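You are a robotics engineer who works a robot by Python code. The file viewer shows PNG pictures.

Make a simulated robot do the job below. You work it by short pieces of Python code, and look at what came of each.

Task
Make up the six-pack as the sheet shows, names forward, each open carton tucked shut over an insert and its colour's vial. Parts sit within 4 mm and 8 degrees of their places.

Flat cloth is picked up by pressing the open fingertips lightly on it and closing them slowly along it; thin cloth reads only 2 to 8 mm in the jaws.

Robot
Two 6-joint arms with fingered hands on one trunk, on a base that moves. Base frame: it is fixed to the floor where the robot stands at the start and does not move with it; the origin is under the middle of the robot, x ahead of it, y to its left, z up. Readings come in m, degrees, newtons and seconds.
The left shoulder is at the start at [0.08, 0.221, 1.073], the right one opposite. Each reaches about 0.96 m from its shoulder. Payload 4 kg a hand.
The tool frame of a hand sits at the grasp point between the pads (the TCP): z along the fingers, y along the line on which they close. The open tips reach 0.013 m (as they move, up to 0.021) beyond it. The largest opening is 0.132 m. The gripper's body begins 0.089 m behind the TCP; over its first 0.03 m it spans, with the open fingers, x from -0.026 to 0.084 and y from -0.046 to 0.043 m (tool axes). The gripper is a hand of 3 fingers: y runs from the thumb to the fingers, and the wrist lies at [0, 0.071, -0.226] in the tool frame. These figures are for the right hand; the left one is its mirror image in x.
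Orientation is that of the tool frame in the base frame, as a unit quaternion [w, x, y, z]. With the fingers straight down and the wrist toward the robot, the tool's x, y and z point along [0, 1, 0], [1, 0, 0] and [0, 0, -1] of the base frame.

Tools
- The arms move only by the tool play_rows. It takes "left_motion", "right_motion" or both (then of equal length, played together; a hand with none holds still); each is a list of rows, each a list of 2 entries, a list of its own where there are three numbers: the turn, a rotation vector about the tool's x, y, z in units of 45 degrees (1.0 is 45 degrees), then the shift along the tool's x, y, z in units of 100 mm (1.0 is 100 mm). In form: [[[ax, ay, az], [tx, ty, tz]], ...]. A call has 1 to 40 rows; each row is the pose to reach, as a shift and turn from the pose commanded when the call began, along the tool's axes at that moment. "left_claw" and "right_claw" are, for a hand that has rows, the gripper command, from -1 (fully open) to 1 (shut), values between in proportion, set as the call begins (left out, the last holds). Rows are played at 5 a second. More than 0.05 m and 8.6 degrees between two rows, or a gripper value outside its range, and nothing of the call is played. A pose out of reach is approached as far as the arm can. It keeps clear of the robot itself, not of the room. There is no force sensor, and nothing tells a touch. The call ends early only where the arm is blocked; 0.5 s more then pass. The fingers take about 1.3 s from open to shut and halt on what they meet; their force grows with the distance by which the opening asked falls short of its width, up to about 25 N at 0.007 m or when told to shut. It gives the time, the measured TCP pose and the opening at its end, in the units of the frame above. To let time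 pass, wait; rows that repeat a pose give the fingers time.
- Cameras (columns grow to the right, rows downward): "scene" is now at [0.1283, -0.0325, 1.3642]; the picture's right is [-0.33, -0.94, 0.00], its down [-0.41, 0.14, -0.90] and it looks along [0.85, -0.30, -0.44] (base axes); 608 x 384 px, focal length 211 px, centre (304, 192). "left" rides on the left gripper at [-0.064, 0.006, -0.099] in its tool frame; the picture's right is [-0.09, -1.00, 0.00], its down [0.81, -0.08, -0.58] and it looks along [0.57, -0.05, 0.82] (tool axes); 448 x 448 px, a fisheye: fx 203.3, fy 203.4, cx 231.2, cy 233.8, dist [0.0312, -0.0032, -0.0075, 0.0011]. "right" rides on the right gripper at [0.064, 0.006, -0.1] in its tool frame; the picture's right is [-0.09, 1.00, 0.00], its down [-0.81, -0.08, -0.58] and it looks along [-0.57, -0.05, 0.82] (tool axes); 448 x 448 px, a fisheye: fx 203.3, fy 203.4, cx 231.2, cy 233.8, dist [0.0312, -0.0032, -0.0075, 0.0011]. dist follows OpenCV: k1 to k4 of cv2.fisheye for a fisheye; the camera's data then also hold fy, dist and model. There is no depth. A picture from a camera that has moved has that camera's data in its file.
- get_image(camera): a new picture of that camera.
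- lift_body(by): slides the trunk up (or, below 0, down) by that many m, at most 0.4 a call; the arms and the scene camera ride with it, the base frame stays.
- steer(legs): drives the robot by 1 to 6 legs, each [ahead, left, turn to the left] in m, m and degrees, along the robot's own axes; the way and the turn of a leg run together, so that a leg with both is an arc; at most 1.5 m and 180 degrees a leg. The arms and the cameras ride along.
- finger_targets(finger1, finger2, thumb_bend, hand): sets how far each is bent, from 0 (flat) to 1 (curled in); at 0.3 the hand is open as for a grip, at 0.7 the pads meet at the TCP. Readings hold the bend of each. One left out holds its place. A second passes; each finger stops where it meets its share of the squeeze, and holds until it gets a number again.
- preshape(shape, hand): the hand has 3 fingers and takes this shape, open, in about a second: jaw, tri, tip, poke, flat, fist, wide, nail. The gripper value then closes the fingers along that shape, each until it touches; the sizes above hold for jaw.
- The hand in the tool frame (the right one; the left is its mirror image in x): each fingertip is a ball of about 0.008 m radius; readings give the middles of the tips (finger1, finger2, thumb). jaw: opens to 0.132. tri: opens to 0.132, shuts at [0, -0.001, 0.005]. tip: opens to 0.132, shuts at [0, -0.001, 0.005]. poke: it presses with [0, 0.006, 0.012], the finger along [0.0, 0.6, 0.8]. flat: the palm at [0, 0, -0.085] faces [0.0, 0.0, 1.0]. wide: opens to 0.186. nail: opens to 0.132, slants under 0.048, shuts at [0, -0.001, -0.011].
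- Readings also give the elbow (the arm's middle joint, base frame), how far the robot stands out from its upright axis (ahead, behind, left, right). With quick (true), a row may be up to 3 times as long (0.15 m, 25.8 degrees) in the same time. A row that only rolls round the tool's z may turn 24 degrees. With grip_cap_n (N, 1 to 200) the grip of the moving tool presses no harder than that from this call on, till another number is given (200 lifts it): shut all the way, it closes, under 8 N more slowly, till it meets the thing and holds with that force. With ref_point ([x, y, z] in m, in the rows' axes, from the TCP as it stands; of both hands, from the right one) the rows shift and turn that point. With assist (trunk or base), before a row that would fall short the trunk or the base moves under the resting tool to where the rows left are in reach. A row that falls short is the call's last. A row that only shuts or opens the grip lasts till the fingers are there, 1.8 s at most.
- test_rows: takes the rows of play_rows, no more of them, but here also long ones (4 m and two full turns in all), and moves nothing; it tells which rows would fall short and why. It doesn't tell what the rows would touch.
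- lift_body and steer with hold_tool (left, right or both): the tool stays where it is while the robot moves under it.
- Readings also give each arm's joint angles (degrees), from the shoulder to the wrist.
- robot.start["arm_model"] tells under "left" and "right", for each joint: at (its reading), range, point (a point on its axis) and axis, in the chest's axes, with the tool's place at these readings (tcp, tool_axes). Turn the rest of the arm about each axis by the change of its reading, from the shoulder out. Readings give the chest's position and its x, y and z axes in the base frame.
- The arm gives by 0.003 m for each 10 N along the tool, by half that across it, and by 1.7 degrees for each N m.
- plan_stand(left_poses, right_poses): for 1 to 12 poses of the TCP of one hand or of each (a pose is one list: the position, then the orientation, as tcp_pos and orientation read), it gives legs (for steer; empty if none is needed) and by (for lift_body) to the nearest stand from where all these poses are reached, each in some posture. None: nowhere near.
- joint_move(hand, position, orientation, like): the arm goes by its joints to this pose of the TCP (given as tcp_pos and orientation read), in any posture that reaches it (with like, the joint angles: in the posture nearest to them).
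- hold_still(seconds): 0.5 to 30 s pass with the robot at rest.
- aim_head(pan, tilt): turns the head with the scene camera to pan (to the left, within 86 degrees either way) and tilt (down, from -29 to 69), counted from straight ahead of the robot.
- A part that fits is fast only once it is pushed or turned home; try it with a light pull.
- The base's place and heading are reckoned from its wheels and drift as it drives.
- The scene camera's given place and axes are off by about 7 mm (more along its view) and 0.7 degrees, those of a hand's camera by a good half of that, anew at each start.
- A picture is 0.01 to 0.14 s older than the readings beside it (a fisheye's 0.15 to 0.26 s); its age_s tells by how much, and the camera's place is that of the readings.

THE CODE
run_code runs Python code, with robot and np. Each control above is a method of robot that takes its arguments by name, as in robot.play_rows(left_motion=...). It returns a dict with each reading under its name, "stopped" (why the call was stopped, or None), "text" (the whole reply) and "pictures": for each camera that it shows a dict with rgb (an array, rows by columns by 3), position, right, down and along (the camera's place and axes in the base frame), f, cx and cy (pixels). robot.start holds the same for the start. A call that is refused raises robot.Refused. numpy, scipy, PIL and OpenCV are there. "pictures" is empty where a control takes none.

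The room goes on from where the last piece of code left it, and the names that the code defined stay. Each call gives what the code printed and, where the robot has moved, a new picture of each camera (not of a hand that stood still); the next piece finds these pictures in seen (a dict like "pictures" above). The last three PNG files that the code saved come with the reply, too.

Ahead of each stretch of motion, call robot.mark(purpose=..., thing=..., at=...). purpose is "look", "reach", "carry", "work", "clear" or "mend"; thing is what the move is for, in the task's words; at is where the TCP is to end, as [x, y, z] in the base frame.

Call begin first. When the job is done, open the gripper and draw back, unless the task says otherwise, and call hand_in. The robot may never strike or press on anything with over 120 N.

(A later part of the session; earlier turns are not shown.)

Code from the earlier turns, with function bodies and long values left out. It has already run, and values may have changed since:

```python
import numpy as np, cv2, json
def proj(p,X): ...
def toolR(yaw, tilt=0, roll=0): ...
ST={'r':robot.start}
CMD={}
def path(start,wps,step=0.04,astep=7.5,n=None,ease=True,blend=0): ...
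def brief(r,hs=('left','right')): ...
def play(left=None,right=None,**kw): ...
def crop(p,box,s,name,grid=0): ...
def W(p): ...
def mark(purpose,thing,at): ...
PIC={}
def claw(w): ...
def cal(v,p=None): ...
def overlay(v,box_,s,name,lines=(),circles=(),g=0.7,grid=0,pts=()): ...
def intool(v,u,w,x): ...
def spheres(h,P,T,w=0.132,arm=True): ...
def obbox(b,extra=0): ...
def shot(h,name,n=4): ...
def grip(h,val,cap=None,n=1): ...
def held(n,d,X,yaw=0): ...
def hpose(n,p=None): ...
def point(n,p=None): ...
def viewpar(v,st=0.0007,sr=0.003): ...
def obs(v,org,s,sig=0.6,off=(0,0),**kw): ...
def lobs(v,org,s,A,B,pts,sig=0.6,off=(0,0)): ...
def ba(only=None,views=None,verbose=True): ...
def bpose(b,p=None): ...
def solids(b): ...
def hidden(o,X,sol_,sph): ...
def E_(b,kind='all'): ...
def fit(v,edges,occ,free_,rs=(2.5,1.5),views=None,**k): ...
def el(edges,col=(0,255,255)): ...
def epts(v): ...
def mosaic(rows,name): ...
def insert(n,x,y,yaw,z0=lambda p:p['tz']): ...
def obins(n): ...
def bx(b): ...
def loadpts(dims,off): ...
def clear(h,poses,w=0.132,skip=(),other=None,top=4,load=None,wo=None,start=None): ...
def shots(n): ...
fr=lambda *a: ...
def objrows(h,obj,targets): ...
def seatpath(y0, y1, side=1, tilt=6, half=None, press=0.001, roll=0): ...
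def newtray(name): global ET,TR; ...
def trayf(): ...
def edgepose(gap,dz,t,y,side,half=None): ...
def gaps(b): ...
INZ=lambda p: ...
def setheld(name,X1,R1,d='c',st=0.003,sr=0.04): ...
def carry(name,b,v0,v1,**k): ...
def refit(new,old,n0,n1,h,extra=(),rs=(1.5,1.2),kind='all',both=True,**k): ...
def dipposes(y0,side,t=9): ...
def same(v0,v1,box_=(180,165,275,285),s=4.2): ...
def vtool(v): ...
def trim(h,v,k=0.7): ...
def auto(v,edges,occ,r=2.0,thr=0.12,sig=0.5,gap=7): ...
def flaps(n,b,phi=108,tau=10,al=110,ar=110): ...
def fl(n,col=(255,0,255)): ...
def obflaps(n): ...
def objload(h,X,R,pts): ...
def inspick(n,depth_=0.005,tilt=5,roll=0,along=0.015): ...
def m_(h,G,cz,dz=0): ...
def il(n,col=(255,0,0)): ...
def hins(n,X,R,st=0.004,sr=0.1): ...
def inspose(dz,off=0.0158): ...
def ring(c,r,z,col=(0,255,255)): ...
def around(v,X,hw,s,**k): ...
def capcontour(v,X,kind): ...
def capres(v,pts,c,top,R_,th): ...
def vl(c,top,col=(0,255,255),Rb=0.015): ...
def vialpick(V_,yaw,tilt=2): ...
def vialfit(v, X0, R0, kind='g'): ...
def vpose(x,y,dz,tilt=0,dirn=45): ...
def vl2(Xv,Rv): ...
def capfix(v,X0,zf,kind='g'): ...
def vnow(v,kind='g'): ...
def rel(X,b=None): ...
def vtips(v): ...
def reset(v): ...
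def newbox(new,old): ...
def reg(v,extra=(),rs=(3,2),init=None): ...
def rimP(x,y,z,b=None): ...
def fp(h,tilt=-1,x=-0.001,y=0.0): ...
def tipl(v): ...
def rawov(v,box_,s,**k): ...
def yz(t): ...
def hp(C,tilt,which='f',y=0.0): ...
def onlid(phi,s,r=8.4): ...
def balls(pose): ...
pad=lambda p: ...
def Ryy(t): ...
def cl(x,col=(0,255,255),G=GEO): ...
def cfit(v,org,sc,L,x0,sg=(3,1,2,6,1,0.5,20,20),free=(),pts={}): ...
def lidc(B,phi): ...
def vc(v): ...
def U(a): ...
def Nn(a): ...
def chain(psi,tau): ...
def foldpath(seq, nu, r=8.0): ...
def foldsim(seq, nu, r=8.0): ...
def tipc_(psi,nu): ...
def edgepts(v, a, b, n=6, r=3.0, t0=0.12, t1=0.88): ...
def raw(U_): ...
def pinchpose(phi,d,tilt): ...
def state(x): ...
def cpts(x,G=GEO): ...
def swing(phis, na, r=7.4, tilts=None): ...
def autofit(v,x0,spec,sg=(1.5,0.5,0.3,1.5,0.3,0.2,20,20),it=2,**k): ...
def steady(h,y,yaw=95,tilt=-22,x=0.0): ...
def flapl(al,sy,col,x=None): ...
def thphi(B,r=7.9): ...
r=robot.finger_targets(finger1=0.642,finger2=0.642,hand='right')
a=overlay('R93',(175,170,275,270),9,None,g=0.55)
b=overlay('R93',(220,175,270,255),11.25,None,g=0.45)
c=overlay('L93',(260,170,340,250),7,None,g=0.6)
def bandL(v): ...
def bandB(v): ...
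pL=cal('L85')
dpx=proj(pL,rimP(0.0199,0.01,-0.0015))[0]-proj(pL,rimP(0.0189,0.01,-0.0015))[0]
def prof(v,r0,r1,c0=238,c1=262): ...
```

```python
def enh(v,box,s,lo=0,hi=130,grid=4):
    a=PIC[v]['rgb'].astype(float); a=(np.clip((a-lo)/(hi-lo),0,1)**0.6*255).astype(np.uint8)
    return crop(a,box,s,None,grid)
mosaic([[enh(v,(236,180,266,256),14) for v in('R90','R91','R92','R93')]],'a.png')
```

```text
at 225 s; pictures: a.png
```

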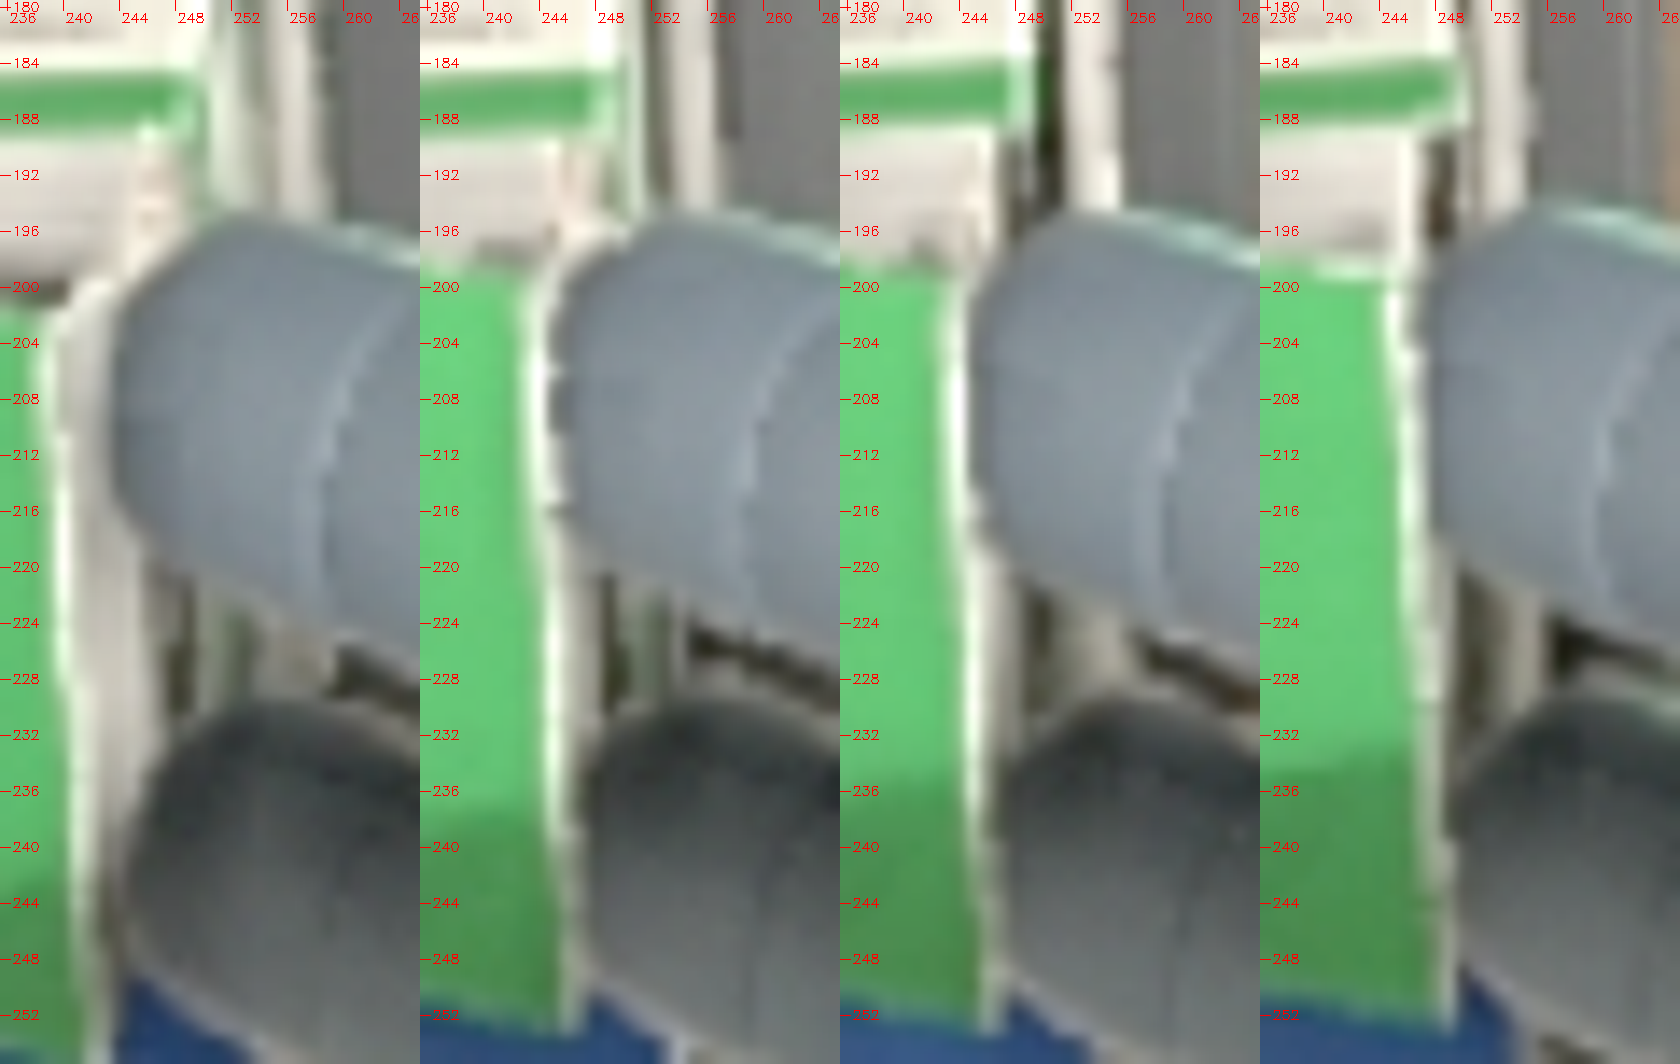

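```python
r=robot.finger_targets(finger1=0.627,finger2=0.627,hand='right'); ST['r']=r; brief(r,['right'])
shots(94); reg('R94',init='R93')
print([rel(t) for t in vtips('R94')], r['right_fingertips'], r['right_bend'],'dx',round((bandL('L94')-bandL('L85'))/dpx[1],2))
a=overlay('R94',(175,170,275,270),9,None,g=0.55)
mosaic([[a,enh('R94',(236,180,266,256),12),overlay('L94',(260,170,340,250),7,None,g=0.6)]],'a.png')
```

```text
t 225.9 stopped None chest [0.2785, -0.0042, 1.4712]
  right [ 0.4027 -0.0978  0.9088] err mm [-1.1  1.1  1.2] deg 0.6 w 0.0263 q [-26.9, -16.9, 0.0, 118.3, -19.7, -63.5, -150.1]
R94 t0=-2.4(0.2) r0=0.3(0.1) t1=-0.2(0.3) r1=0.5(0.1) t2=0.5(0.1) r2=-0.2(0.1)
[array([-26.4, -13. ,   8. ]), array([-24.5,  11.8,   9.2]), array([13.9, -1.3,  9.8])] [[0.0125, 0.0225, 0.0054], [-0.0123, 0.0206, 0.0044], [0.0007, -0.0178, 0.0053]] [0.62, 0.62, 0.65] dx -0.52
at 226 s; pictures: scene, right, a.png
```

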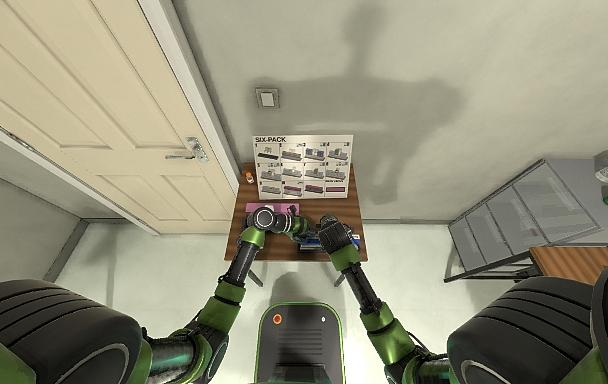

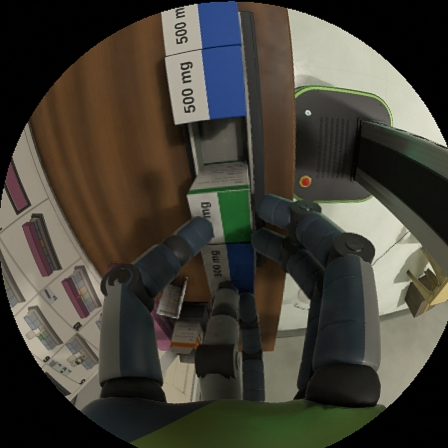

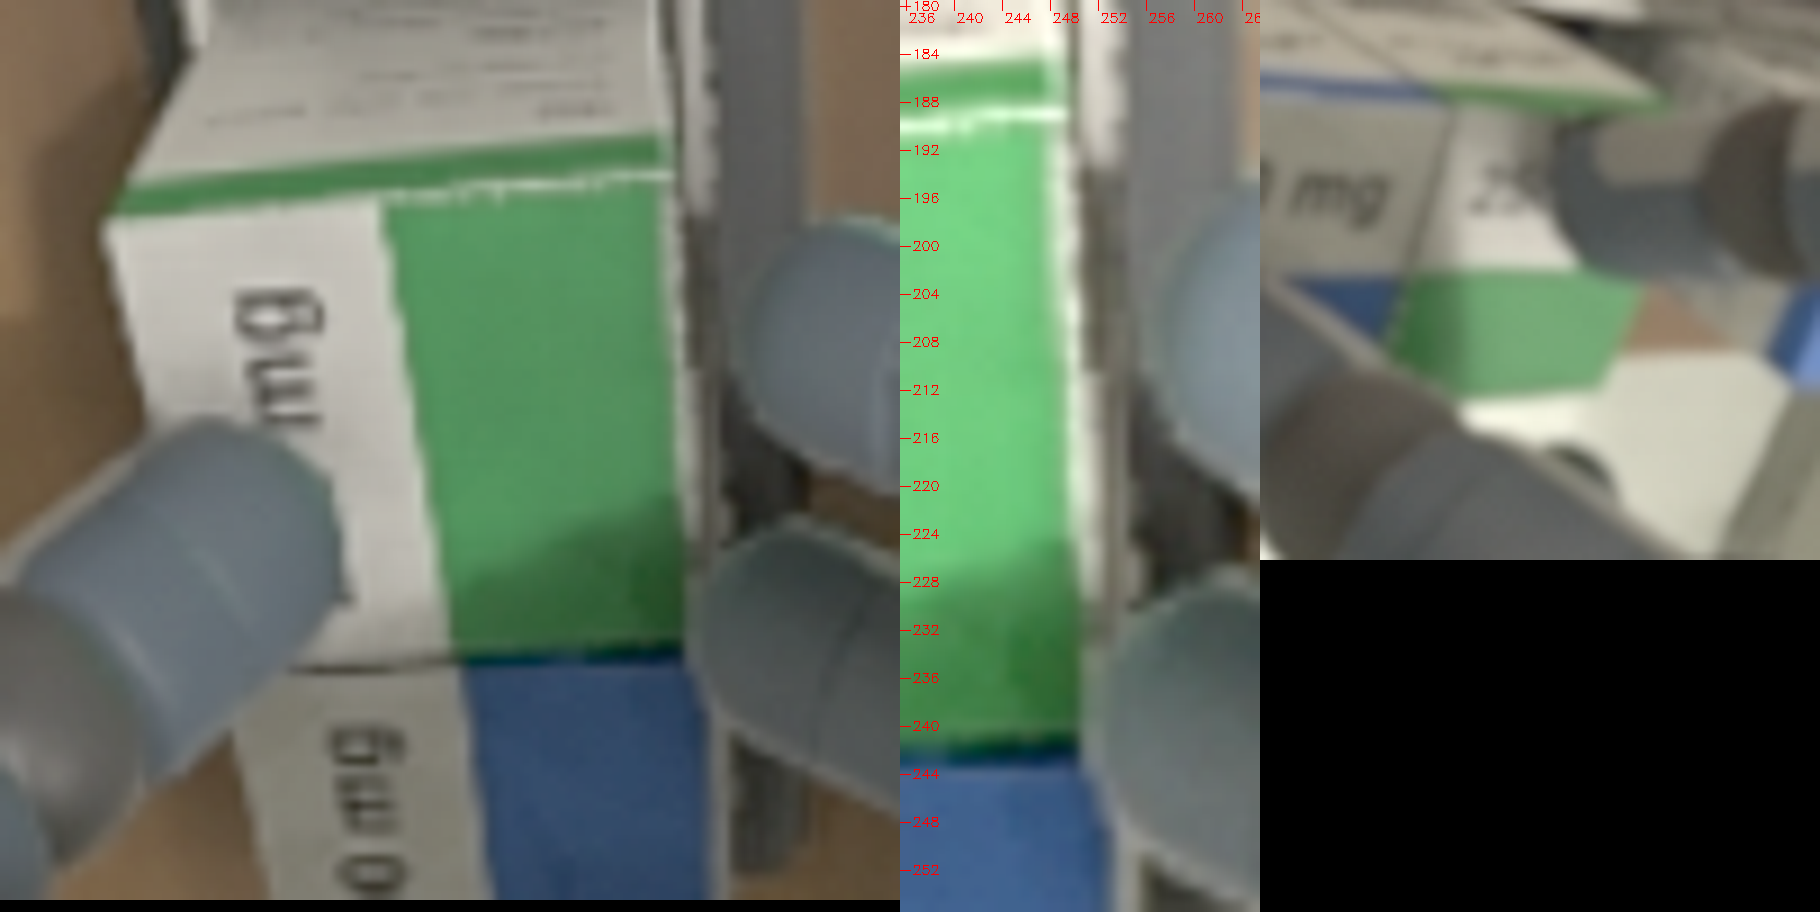

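```python
import linecache
ks=[k for k in linecache.cache if k.startswith('code')]
print(len(ks))
SRC={int(k[4:]):''.join(linecache.cache[k][2]) for k in ks}
for n in sorted(SRC):
    s=SRC[n]
    m=[l.strip()[:70] for l in s.split('\n') if l.strip().startswith('mark(') or ' mark(' in l]
    if m: print(n,len(s),m)
```

```text
184
12 927 ['def mark(purpose,thing,at): robot.mark(purpose=purpose,thing=thing,at=']
15 275 ["mark('look','instruction sheet',P)"]
21 409 ["mark('reach','six-pack tray',G[0])"]
27 2081 ["mark('reach','six-pack tray',G[0])"]
28 743 ["mark('reach','six-pack tray',CMD['right'][0])", "mark('carry','six-pack tray',G[0]-[0,0,0.019])"]
31 466 ["mark('carry','six-pack tray',pr[-1][0])"]
34 562 ["mark('mend','six-pack tray',pr[-1][0])"]
37 329 ["mark('clear','six-pack tray',CMD['right'][0]+[0,0,0.06])"]
41 398 ["mark('reach','blue cartons',GL[0])"]
43 2312 ["mark('reach','blue cartons',CMD['left'][0])"]
44 897 ["mark('carry','blue carton',[0.408,-0.0213,0.881])"]
46 1369 ["mark('carry','blue carton',pl[-1][0])"]
49 687 ["mark('mend','blue carton',pl[-1][0])"]
51 1394 ["mark('carry','blue carton',pl[-1][0]-[0,0,0.018])"]
53 748 ["mark('clear','blue carton',CMD['left'][0])"]
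55 558 ["mark('carry','blue carton',GR[0]-[0,0,0.03])"]
57 851 ["mark('carry','blue carton',pr[-1][0]-[0,0,0.018])"]
58 948 ["mark('clear','blue carton',CMD['right'][0])"]
61 574 ["mark('reach','blue carton',GL[0])"]
62 1279 ["mark('reach','blue carton',P)", "mark('carry','blue carton',GL[0]-[0,0,0.03])"]
66 845 ["mark('clear','blue carton',CMD['left'][0])"]
67 622 ["mark('reach','blue carton',Pg)"]
68 1086 ["mark('carry','blue carton',GL[0]-[0,0,0.03])"]
70 1122 ["mark('clear','blue carton',CMD['left'][0])"]
73 244 ["mark('reach','insert',[0.584,-0.141,0.87])"]
74 647 ["mark('reach','green carton',GL[0])"]
78 752 ["mark('carry','green carton',GL[0]-[0,0,0.03])"]
80 897 ["mark('clear','green carton',CMD['left'][0])"]
84 613 ["mark('clear','green carton',pl2[2][0])", "mark('reach','insert',GI[0])"]
87 680 ["mark('carry','insert',GH[0]-[0,0,0.038])"]
89 828 ["mark('clear','insert',[0.39,-0.075,0.965])"]
92 612 ["mark('reach','green vial',GVp[0])"]
93 1720 ["mark('carry','green vial',GH[0]-[0,0,0.044])"]
100 854 ["mark('carry','green vial',rows[-1][0])"]
103 637 ["mark('clear','green vial',rows[-1][0])"]
107 601 ["mark('reach','side flaps of the green carton',rows[-1][0])"]
108 463 ["mark('work','side flaps of the green carton',fp(0.007)[0])"]
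110 454 ["mark('mend','blue carton and green carton',rows[-1][0])"]
113 458 ["mark('work','side flaps of the green carton',fp(0.007)[0])"]
115 529 ["mark('mend','green carton',rows[-1][0])"]
116 501 ["mark('reach','side flaps of the green carton',rows[-1][0])"]
117 421 ["mark('work','side flaps of the green carton',fp(0.008)[0])"]
122 820 ["mark('reach','lid of the green carton',Rg[0])"]
125 741 ["mark('work','lid of the green carton',rows[-1][0])"]
128 825 ["mark('mend','tray and green carton',rows[-1][0])", "mark('reach','tuck flap of the green carton',g[0])"]
129 972 ["mark('mend','lid of the green carton',rows[-1][0])"]
131 642 ["mark('work','tuck flap of the green carton',hp([31.5,37.5],-16,'th')[0"]
134 646 ["mark('work','tuck flap of the green carton',g[0])"]
136 596 ["mark('reach','tuck flap of the green carton',g[0])"]
138 489 ["mark('work','tuck flap of the green carton',rows[-1][0])"]
143 1200 ["mark('work','lid of the green carton',rows[-1][0])"]
145 698 ["mark('mend','tray and green carton',rows[-1][0])"]
146 1178 ["mark('work','lid of the green carton',rows[-1][0])"]
147 748 ["mark('mend','side flaps of the green carton',hp((-3,6),TL,'f')[0])"]
148 643 ["mark('reach','lid of the green carton',rows[-1][0])"]
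149 630 ["mark('work','lid of the green carton',rows[-1][0])"]
151 666 ["mark('work','lid of the green carton',rows[-1][0])"]
153 788 ["mark('mend','tray and green carton',Lg[0])"]
154 628 ["mark('work','tray (steady it)',rows[-1][0])"]
155 691 ["mark('work','lid of the green carton',rows[-1][0])"]
157 571 ["mark('mend','side flaps of the green carton',rows[-1][0])"]
162 544 ["mark('work','green carton side flaps',g[0])"]
164 691 ["mark('work','green carton lid',p[-1][0])"]
166 625 ["mark('work','green carton tuck flap',p[-1][0])"]
169 492 ["mark('work','green carton tuck flap',p[-1][0])"]
173 621 ["mark('work','green carton tuck flap',p[-1][0])"]
175 656 ["mark('work','green carton tuck flap',p[-1][0])"]
177 551 ["mark('work','green carton tuck flap',p[-1][0])"]
178 459 ["mark('work','green carton tuck flap',CMD['right'][0])"]
183 308 ["m=[l.strip()[:70] for l in s.split('\\n') if l.strip().startswith('mark"]
at 226 s; pictures: none, as the robot has not moved
```

```python
P,T=CMD['right']
p=path(CMD['right'],[(P+[-0.001,0,0.010],toolR(180,-5)),(P+[-0.008,0.003,0.04],toolR(180,-14))],step=0.014,blend=0.6)
clear('right',p,w=0.025,skip=('table',))
mark('clear','green carton',p[-1][0])
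r=play(right=p)
shots(95); reg('R95')
a=around('R95',rimP(0,0,-0.01),45,10,g=0.55)
mosaic([[a,overlay('L95',(250,160,350,260),9,None,g=0.6)]],'a.png')
print(rel(cal('R95')['position']))
```

```text
right rows 4 step 0.014 4.0 margin 21 dq 4 | s3c 8mm r0 f; s2 10mm r0 f; OTHER 21mm r3 th/th; s1b 41mm r0 f
t 227.3 stopped None chest [0.2786, -0.0044, 1.4712]
  right [ 0.396  -0.0953  0.9484] err mm [0.2 0.6 0.8] deg 0.5 w 0.0265 q [-33.4, -23.3, 0.0, 126.1, -31.4, -58.2, -140.6]
R95 t0=-0.7(0.2) r0=0.1(0.1) t1=1.0(0.3) r1=0.1(0.1) t2=-0.1(0.2) r2=-0.2(0.1)
[-43.4 -64.2 145.3]
at 227 s; pictures: scene, right, a.png
```

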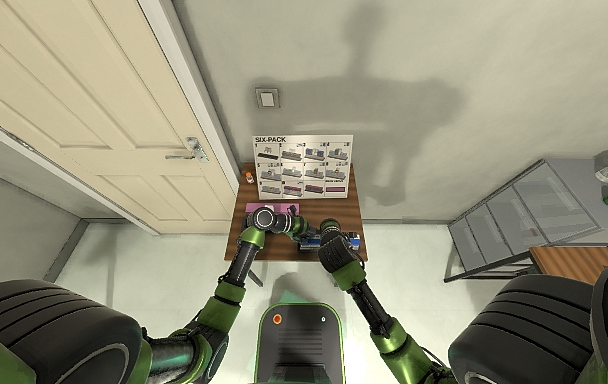

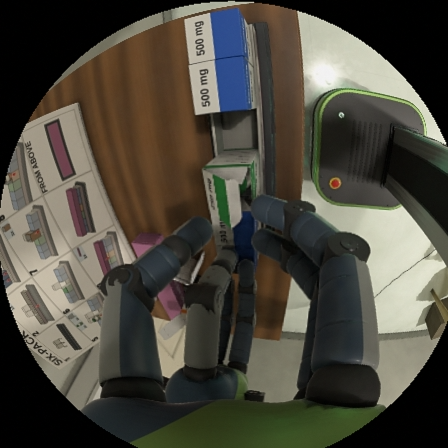

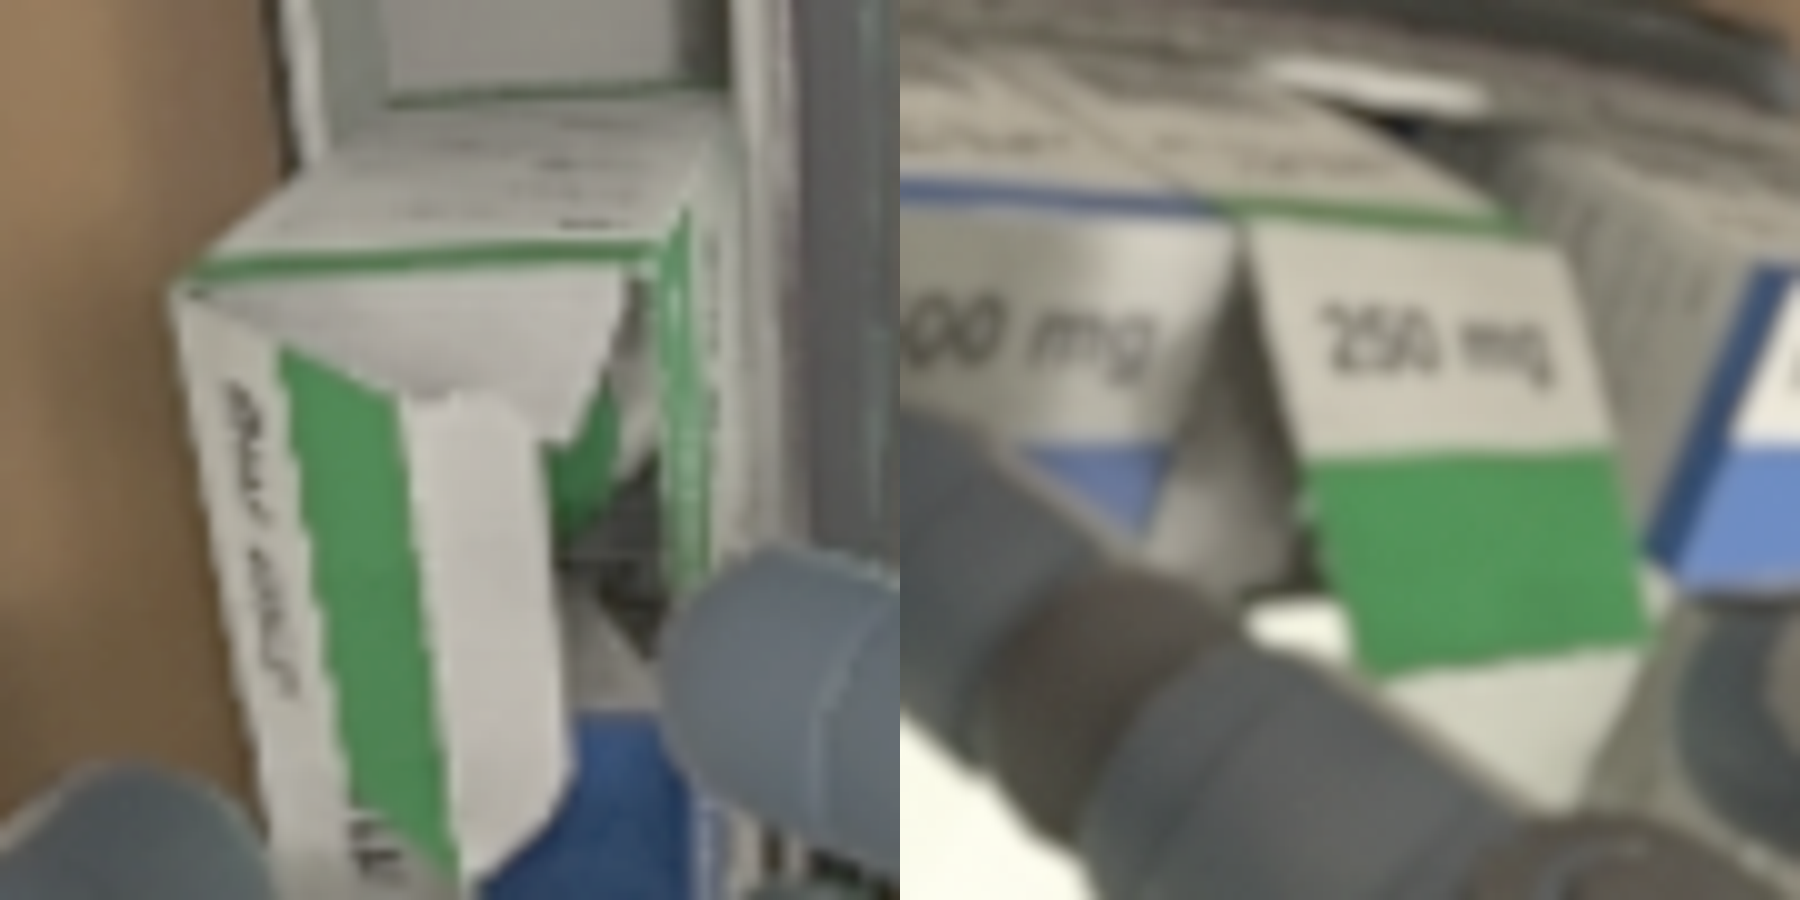

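```python
u=proj(cal('R95'),rimP(0,0,-0.01))[0].astype(int); org=(u[0]-45,u[1]-45)
x,B=cfit('R95',org,10,{'BRT-FRT':[(200,284),(420,272),(640,262)],'FRT-FRB':[(670,232),(700,170)],'FRT-FLT':[(655,290),(668,500)],'eL-eR':[(397,410),(425,620),(452,850)],'hR-eR':[(190,300),(280,343),(380,392)],'hR-hL':[(178,330),(225,600)],'tL-tR':[(545,460),(560,620),(572,750)]},[0,0,0,0,0,0,50,80],sg=(3,1,0.7,1.5,1,0.5,20,20))
XC=x; reg('L95',init='L93')
P=cpts(x)[0]; print({k:rel(P[k]) for k in('eR','tR','hR','FRT')}, 'dx',round((bandL('L95')-bandL('L85'))/dpx[1],2))
mosaic([[around('R95',rimP(0,0,-0.004),48,9,g=0.55,lines=cl(x)+flapl(10,-1,(255,255,0),x)+flapl(10,1,(255,255,0),x)),overlay('L95',(250,160,350,260),8.6,None,g=0.6,lines=cl(x))]],'a.png')
```

```text
dx=0.2(0.3) dy=-0.4(0.3) dz=0.5(0.7) pitch=-0.8(0.9) yaw=0.7(0.5) roll=0.2(0.5) phi=47.3(1.0) tau=99.4(2.0) {}
balls in carton frame [[-31.8, -9.2, 43.4], [-31.4, 15.4, 45.0], [6.7, 2.8, 53.1]]
Traceback (most recent call last):
  File "code189", line 4, in <module>
    XC=x; reg('L95',init='L93')
          ~~~^^^^^^^^^^^^^^^^^^
  File "code106", line 7, in reg
    for k in range(3): PAR[f'{v}.t{k}']=PAR[f'{init}.t{k}']; PAR[f'{v}.r{k}']=PAR[f'{init}.r{k}']
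                                        ~~~^^^^^^^^^^^^^^^^
KeyError: 'L93.t0'
at 227 s; pictures: none, as the robot has not moved
```

```python
reg('L95',init='L91')
P=cpts(x)[0]; print({k:rel(P[k]) for k in('eR','tR','hR','FRT')}, 'dx',round((bandL('L95')-bandL('L85'))/dpx[1],2))
mosaic([[around('R95',rimP(0,0,-0.004),48,9,g=0.55,lines=cl(x)+flapl(10,-1,(255,255,0),x)+flapl(10,1,(255,255,0),x)),overlay('L95',(250,160,350,260),8.6,None,g=0.6,lines=cl(x))]],'a.png')
print(ST['r']['right_fingertips'])
```

```text
L95 t0=-1.3(0.2) r0=0.3(0.1) t1=0.5(0.3) r1=-0.0(0.1) t2=-1.7(0.3) r2=-0.1(0.1)
{'eR': array([ -6.5, -19.2,  27.7]), 'tR': array([-13.6, -15.2,  18.3]), 'hR': array([ 18.9, -18.9,   1. ]), 'FRT': array([-18.5, -19.7,   0.2])} dx -0.47
[[0.0123, 0.0211, 0.0059], [-0.0123, 0.0206, 0.0044], [0.0, -0.0185, 0.0052]]
at 227 s; pictures: a.png
```

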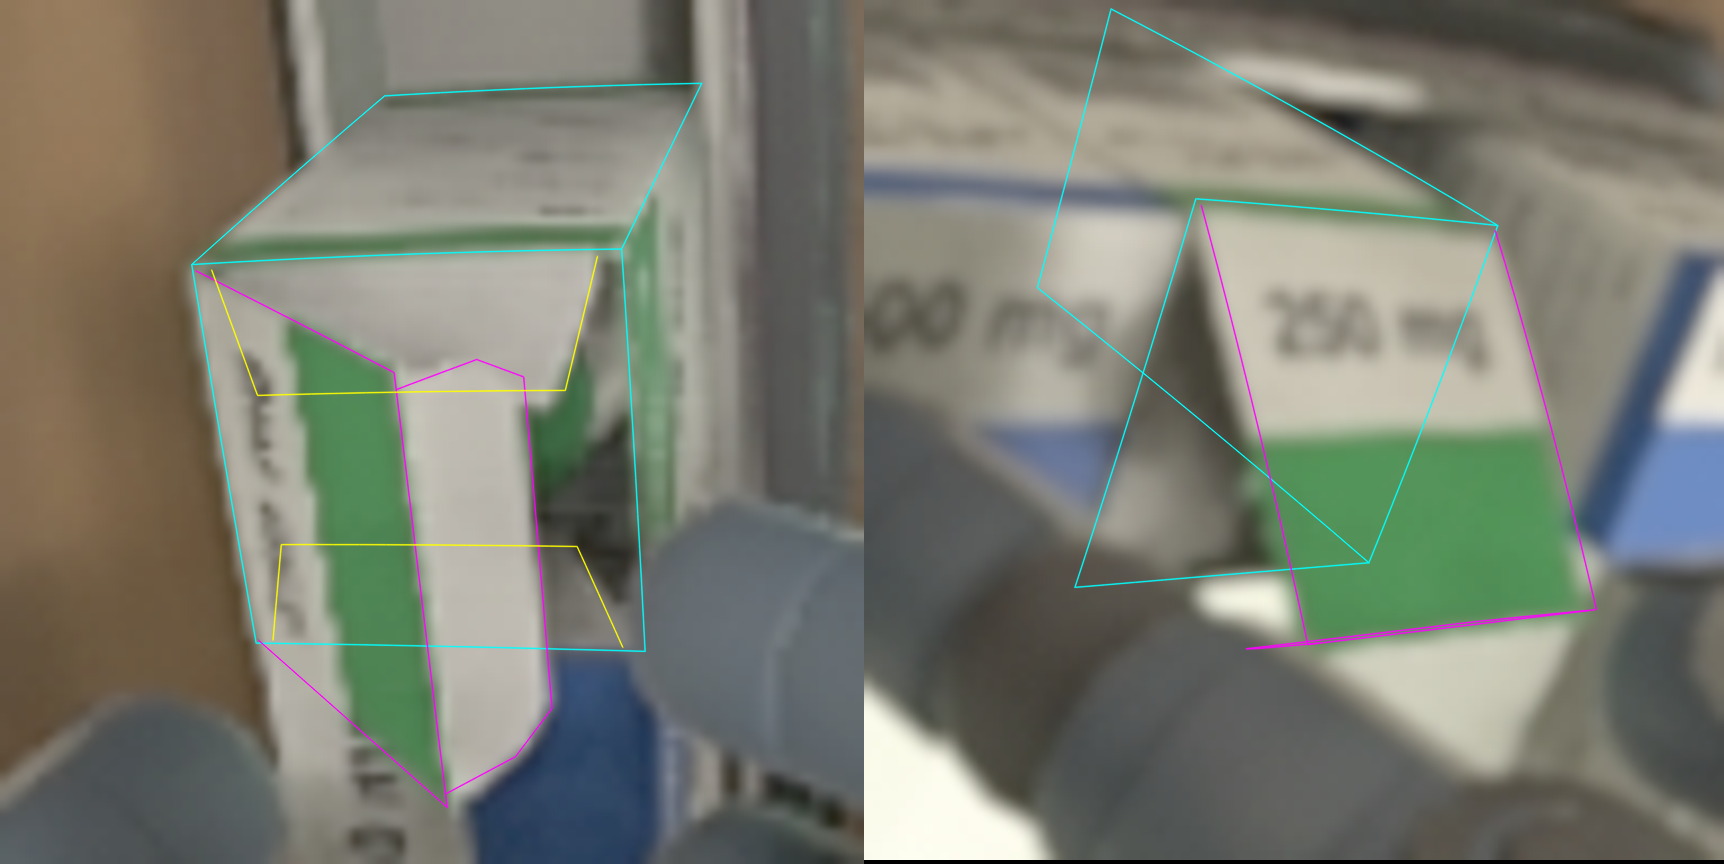

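```python
TIP={'f':np.array([0.0147,0.0050]),'th':np.array([-0.0153,0.0043])}
off=np.array([-0.6,0.8])
W_=[((5,45),-15),((4.8,35),-16),((4.4,29.5),-16),((3.8,26),-16),((3.2,22.3),-16)]
p=[hp(np.array(c)-off,t,'th',y=-0.001) for c,t in W_]
for q in p: print(balls(q)[0]+off,balls(q)[1]+off, round(thphi(balls(q)[1]+off,8.9),1))
mark('mend','green carton lid',p[-1][0])
r=play(right=p+[p[-1]],right_claw=claw(0.013))
shots(96); reg('R96')
print([rel(t) for t in vtips('R96')], r['right_fingertips'],r['right_bend'],'dx',round((bandL('L96')-bandL('L85'))/dpx[1],2))
x0=[0,0,0,0,0,0,35,99]
mosaic([[around('R96',rimP(0,0,-0.002),50,9,g=0.55,lines=cl(x0)),overlay('L96',(250,160,350,260),8.6,None,g=0.6,lines=cl(x0))]],'a.png')
```

```text
[-23.8  36.6] [ 5. 45.] 62.2
[-23.9  26.1] [ 4.8 35. ] 54.7
[-24.3  20.6] [ 4.4 29.5] 48.3
[-24.9  17.1] [ 3.8 26. ] 42.7
[-25.5  13.4] [ 3.2 22.3] 35.8
t 228.8 stopped None chest [0.2784, -0.0044, 1.4712]
  right [ 0.3936 -0.0994  0.9164] err mm [-3.2 -0.5  0.2] deg 0.3 w 0.0126 q [-33.9, -25.0, 0.0, 121.2, -36.0, -51.4, -134.7]
R96 t0=-1.9(0.2) r0=-0.0(0.1) t1=1.2(0.3) r1=0.1(0.1) t2=-1.3(0.2) r2=-0.1(0.1)
[array([-25.5, -13.1,  14. ]), array([-25.5,  11.2,  14.4]), array([ 2.3, -0.9, 22.8])] [[0.0123, 0.014, 0.0055], [-0.012, 0.014, 0.0052], [0.0, -0.0151, 0.0046]] [0.66, 0.66, 0.66] dx -0.14
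at 229 s; pictures: scene, right, a.png
```

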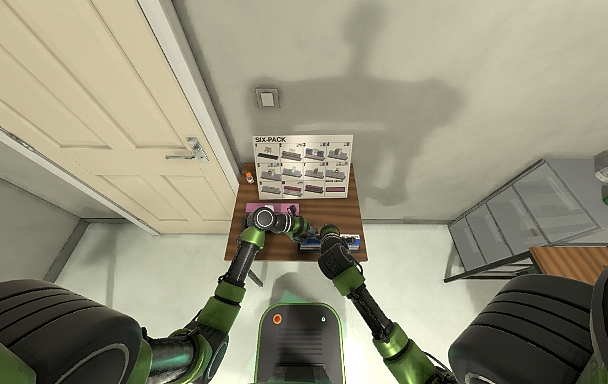

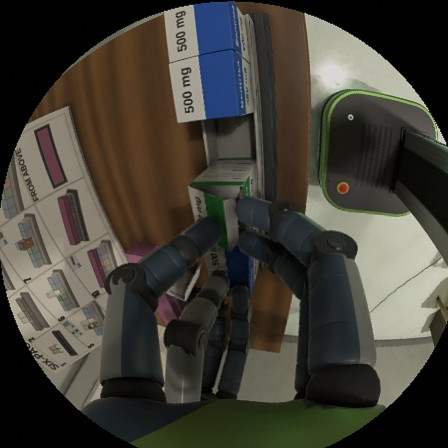

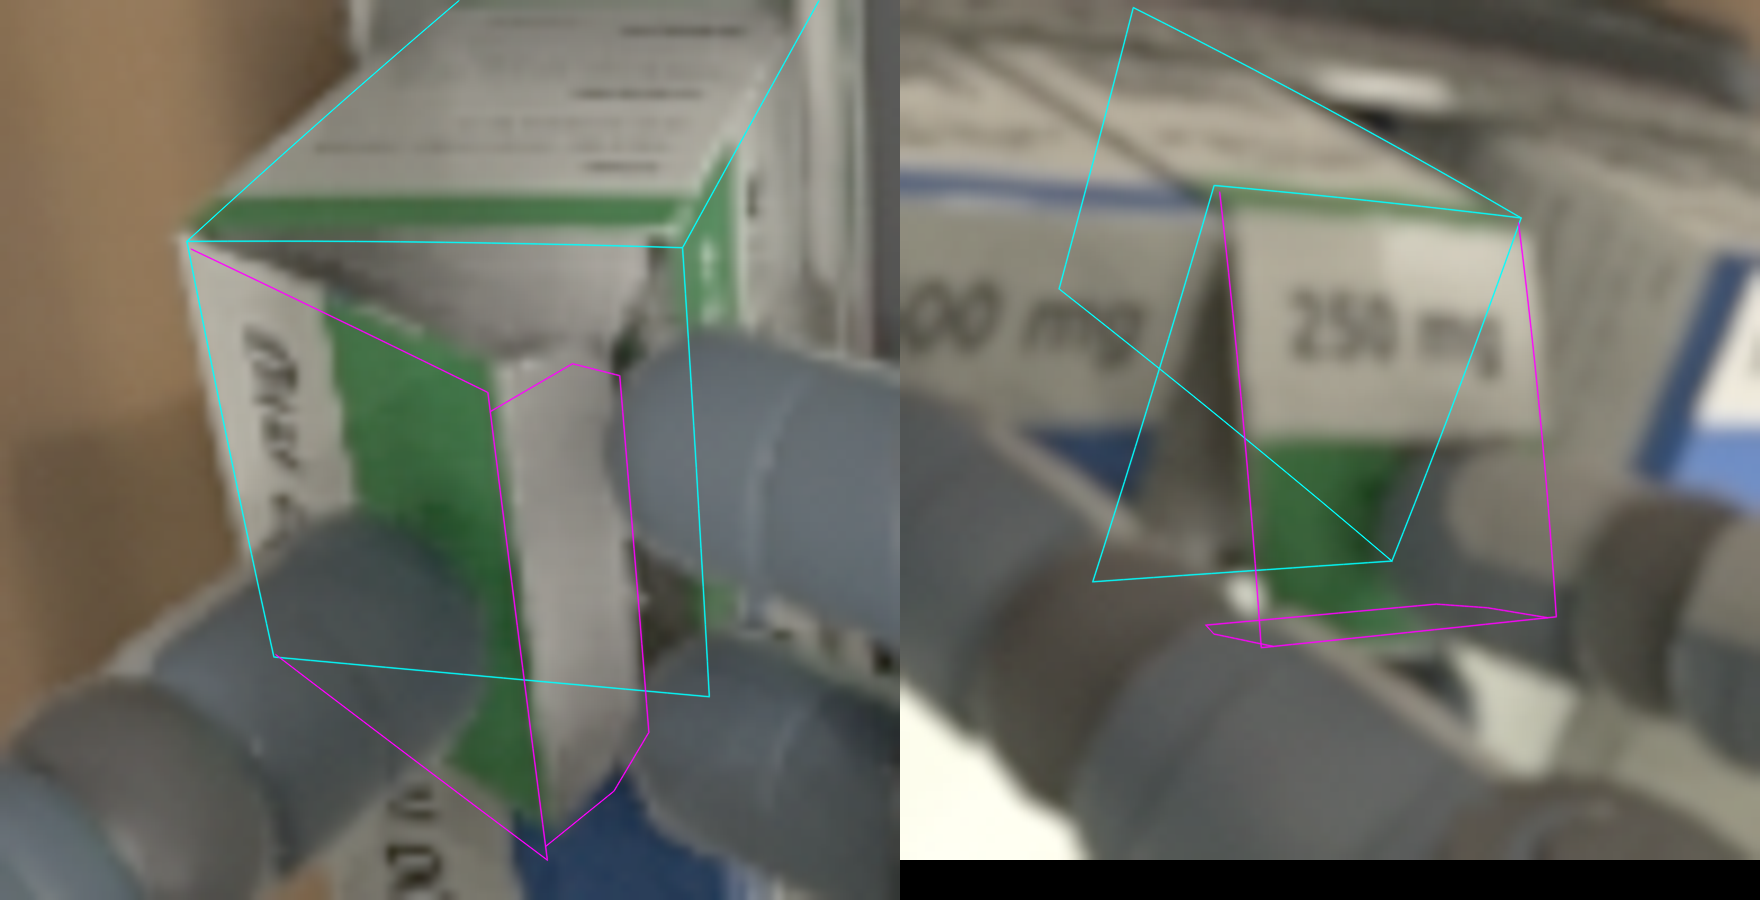

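```python
TIP={'f':np.array([0.0142,0.0052]),'th':np.array([-0.0151,0.0045])}
act=np.array([-25.5,14.2]); off=act-balls(CMD['right'])[0]; print(off)
W_=[((-25.2,11.8),-15.3),((-25.0,9.6),-14.7),((-24.8,8.0),-14)]
p=[hp(np.array(c)-off,t,'f',y=-0.0005) for c,t in W_]
for q in p: print(balls(q)[0]+off,balls(q)[1]+off, round(thphi(balls(q)[1]+off,8.9),1))
mark('mend','green carton lid',p[-1][0])
r=play(right=p+[p[-1]])
shots(97); reg('R97',rs=(3,2,1.5))
print([rel(t) for t in vtips('R97')], r['right_fingertips'],r['right_bend'],'dx',round((bandL('L97')-bandL('L85'))/dpx[1],2))
x0=[0,0,0,0,0,0,21,101]
mosaic([[overlay('R97',(175,170,275,270),9,None,g=0.55,lines=cl(x0)),enh('R97',(230,180,266,256),12)]],'a.png')
```

```text
[-1.2  1.7]
[-25.2  11.8] [ 2.9 20.2] 31.3
[-25.    9.6] [ 3.2 17.7] 26.1
[-24.8   8. ] [ 3.5 15.8] 21.6
t 229.9 stopped None chest [0.2785, -0.0044, 1.4712]
  right [ 0.3948 -0.0972  0.91  ] err mm [-2.9  1.2  0.4] deg 0.3 w 0.0127 q [-33.2, -23.8, 0.0, 120.0, -34.1, -52.3, -136.2]
R97 t0=-1.9(0.2) r0=0.2(0.1) t1=1.0(0.3) r1=0.3(0.1) t2=-0.2(0.1) r2=-0.0(0.1)
[array([-25.1, -11.6,   6.7]), array([-25. ,  12.7,   7.1]), array([ 3. ,  0.5, 14.7])] [[0.0123, 0.014, 0.0055], [-0.012, 0.014, 0.0052], [0.0, -0.0151, 0.0046]] [0.66, 0.66, 0.66] dx -0.13
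at 230 s; pictures: scene, right, a.png
```

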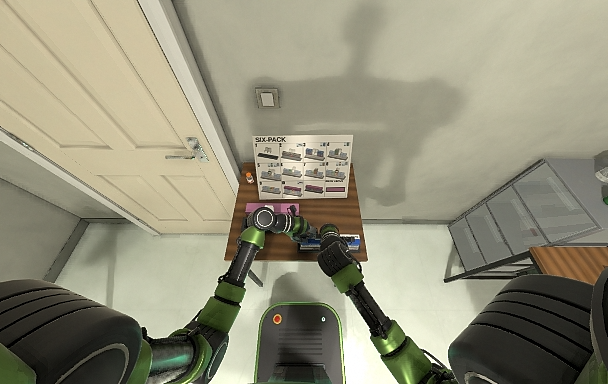

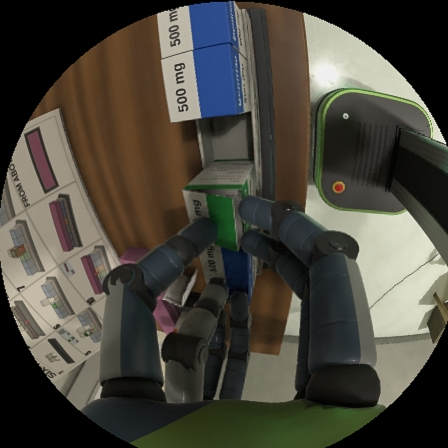

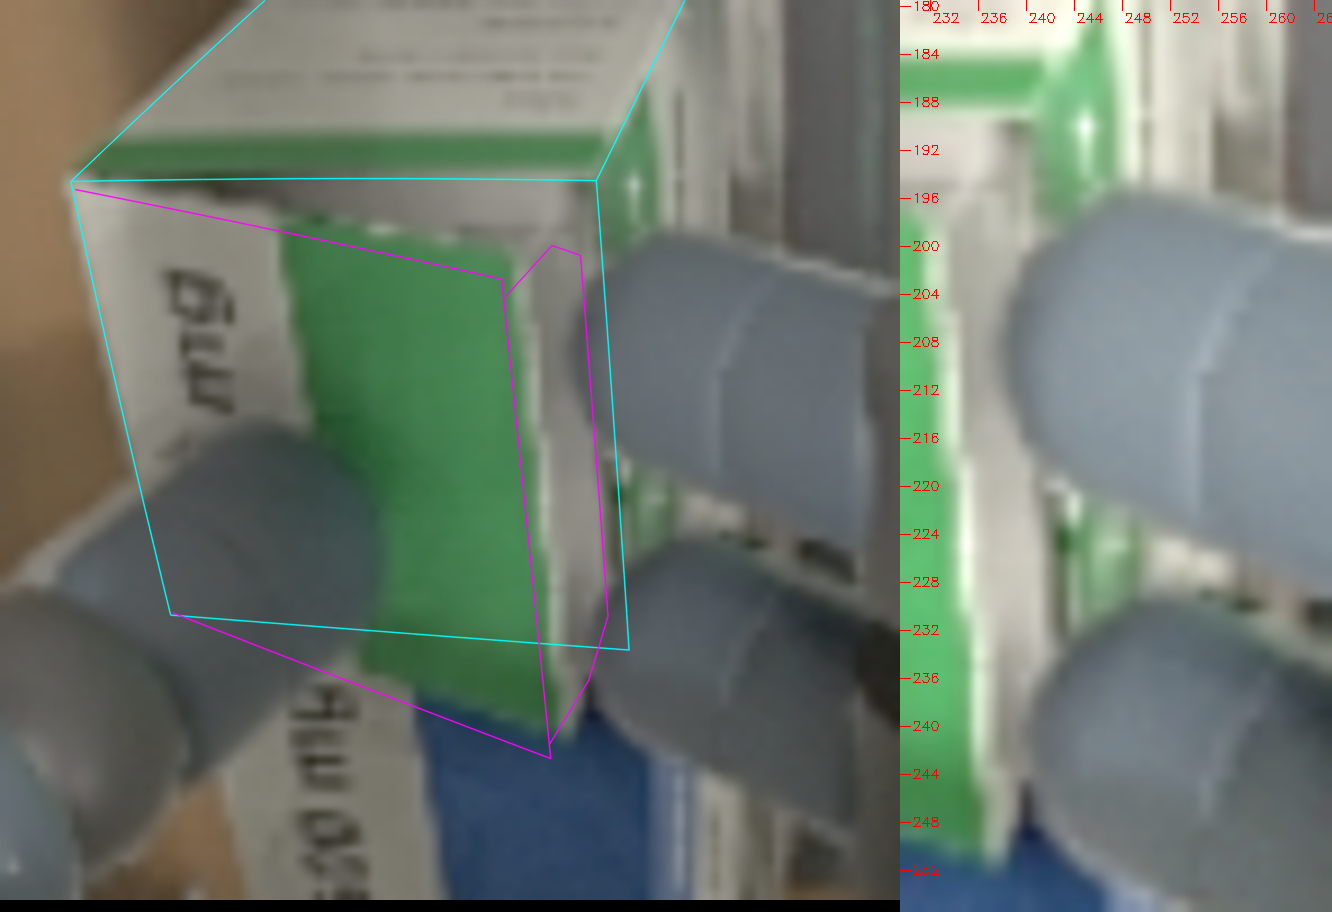

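```python
t0=balls(CMD['right'])[1]; print(t0)
W_=[(t0+[-0.3,-1.0],-11.5),(t0+[-0.8,-2.0],-9),(t0+[-1.3,-3.0],-7)]
p=[hp(c,t,'th',y=-0.0005) for c,t in W_]
for q in p: print(balls(q)[0]-t0+[3,14.7],balls(q)[1]-t0+[3,14.7], round(thphi(balls(q)[1]-t0+[3,14.7],8.9),1))
r=play(right=p+[p[-1]])
shots(98); reg('R98',rs=(3,2,1.5))
print([rel(t) for t in vtips('R98')], r['right_fingertips'],r['right_bend'],'dx',round((bandL('L98')-bandL('L85'))/dpx[1],2))
x0=[0,0,0,0,0,0,8,96]
mosaic([[overlay('R98',(175,170,275,270),9,None,g=0.55,lines=cl(x0)),enh('R98',(230,180,266,256),12),overlay('L98',(260,170,340,250),6,None,g=0.6)]],'a.png')
```

```text
[ 4.7 14.1]
[-25.9   7.2] [ 2.7 13.7] 14.9
[-26.6   7.4] [ 2.2 12.7] 11.5
[-27.3   7.4] [ 1.7 11.7] 8.2
t 231.1 stopped None chest [0.2786, -0.0044, 1.4712]
  right [ 0.3947 -0.0979  0.9083] err mm [-2.   0.5 -0.2] deg 0.3 w 0.0127 q [-29.9, -20.4, 0.0, 119.6, -25.1, -58.9, -144.6]
R98 t0=-0.8(0.3) r0=-0.0(0.1) t1=-0.3(0.3) r1=-0.2(0.1) t2=-0.2(0.1) r2=0.4(0.1)
[array([-27.1, -11.9,   5.9]), array([-26.8,  12.4,   6.4]), array([ 1.8, -0.1, 10.4])] [[0.0123, 0.014, 0.0055], [-0.012, 0.014, 0.0052], [0.0, -0.0151, 0.0046]] [0.66, 0.66, 0.66] dx -0.17
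at 231 s; pictures: scene, right, a.png
```

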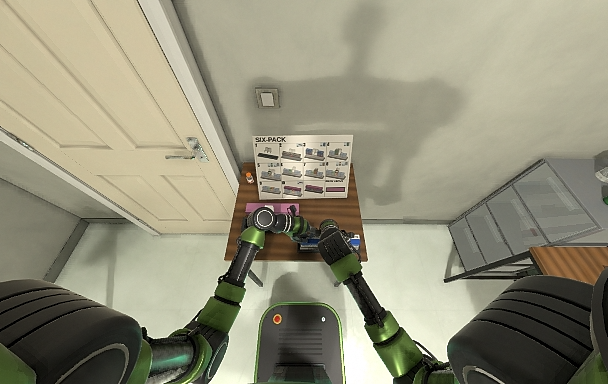

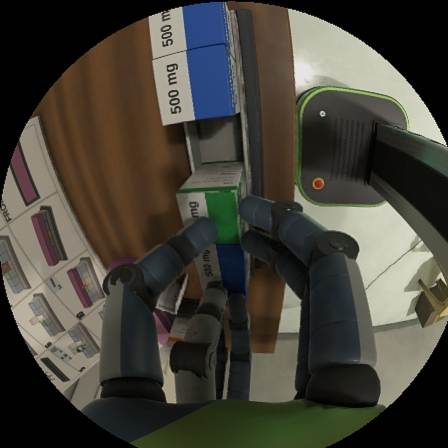

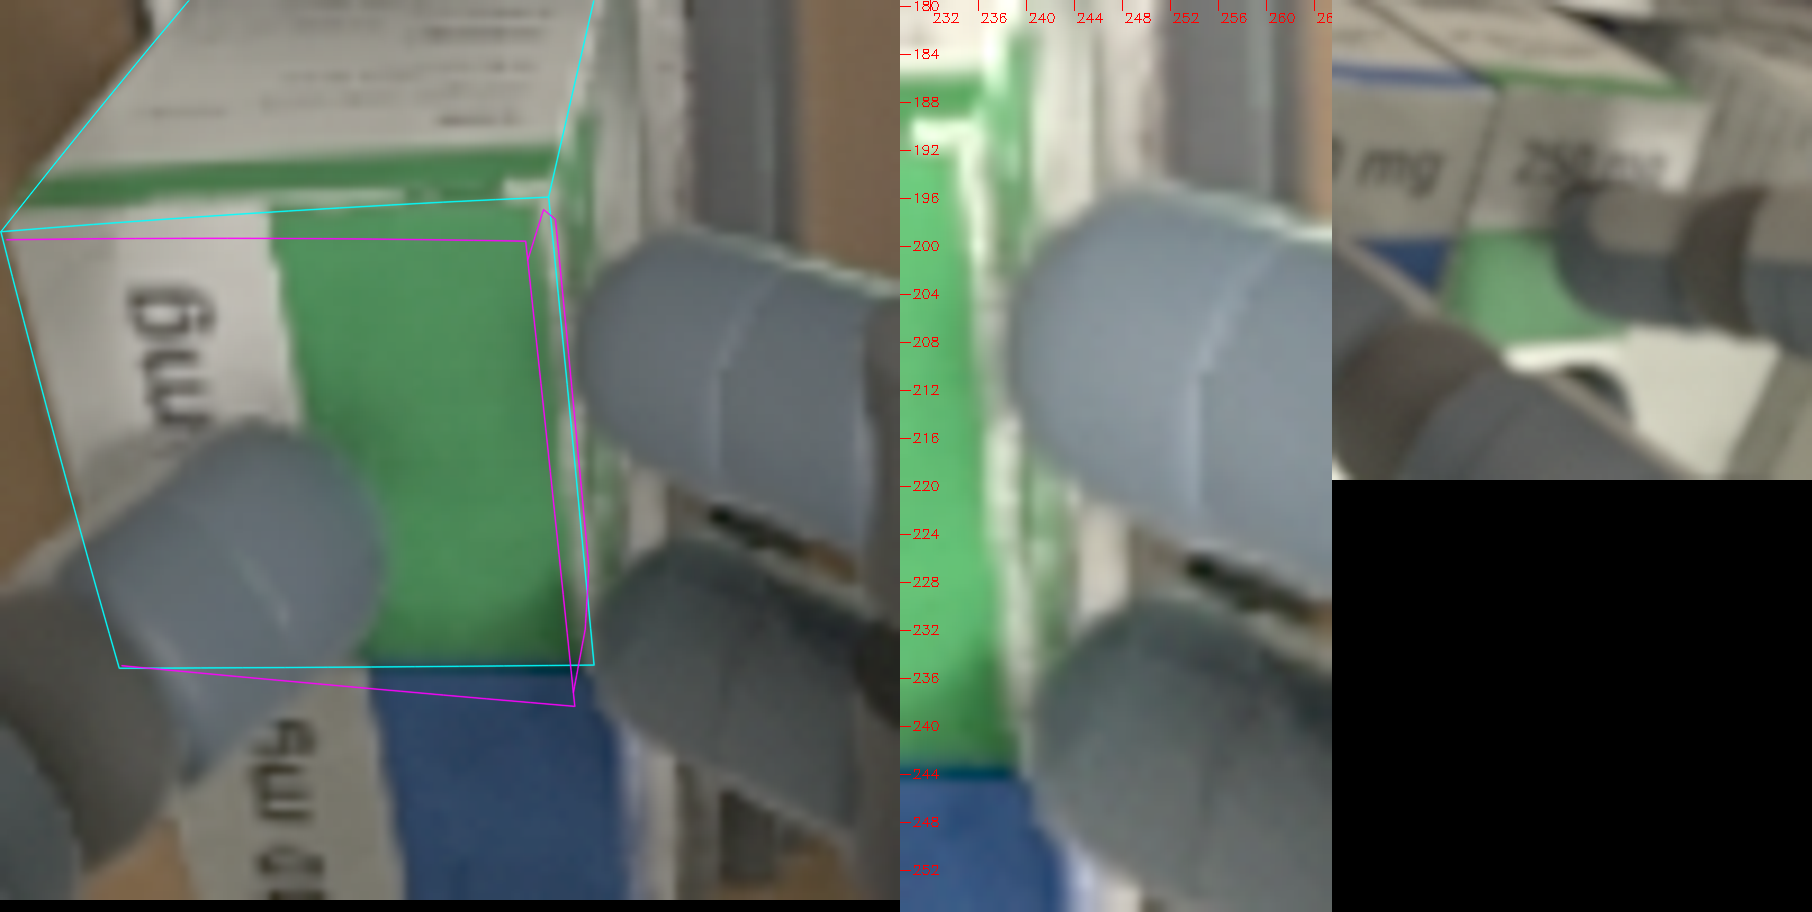

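```python
t0=balls(CMD['right'])[1]; print(t0)
W_=[(t0+[-4,0.2],-8),(t0+[-8.5,0.2],-9),(t0+[-10,-1.5],-9),(t0+[-10,-3.2],-9),(t0+[-10,-4.5],-9)]
p=[hp(c,t,'th',y=-0.0003) for c,t in W_]
mark('work','green carton lid',p[-1][0])
r=play(right=p+[p[-1]]*2)
shots(99); reg('R99',rs=(3,2,1.5))
print([rel(t) for t in vtips('R99')], r['right_fingertips'],r['right_bend'],'dx',round((bandL('L99')-bandL('L85'))/dpx[1],2))
x0=[0,0,0,0,0,0,0,90]
mosaic([[overlay('R99',(160,170,260,270),9,None,g=0.55,lines=cl(x0)),overlay('L99',(260,170,340,250),9,None,g=0.6)]],'a.png')
```

```text
[ 3.4 11.1]
t 232.7 stopped None chest [0.2779, -0.0042, 1.4713]
  right [ 0.3853 -0.0969  0.9058] err mm [-1.3  1.3  2.3] deg 0.5 w 0.0118 q [-32.2, -22.8, 0.0, 120.4, -28.9, -56.6, -140.3]
R99 t0=-2.1(0.2) r0=0.1(0.1) t1=-0.2(0.3) r1=0.5(0.1) t2=0.8(0.1) r2=-0.2(0.1)
[array([-35.1, -11.8,   4.7]), array([-35.1,  12.5,   5.1]), array([-6.5,  0.4, 10.3])] [[0.0123, 0.014, 0.0055], [-0.012, 0.014, 0.0052], [0.0, -0.0151, 0.0046]] [0.66, 0.66, 0.66] dx -0.37
at 233 s; pictures: scene, right, a.png
```

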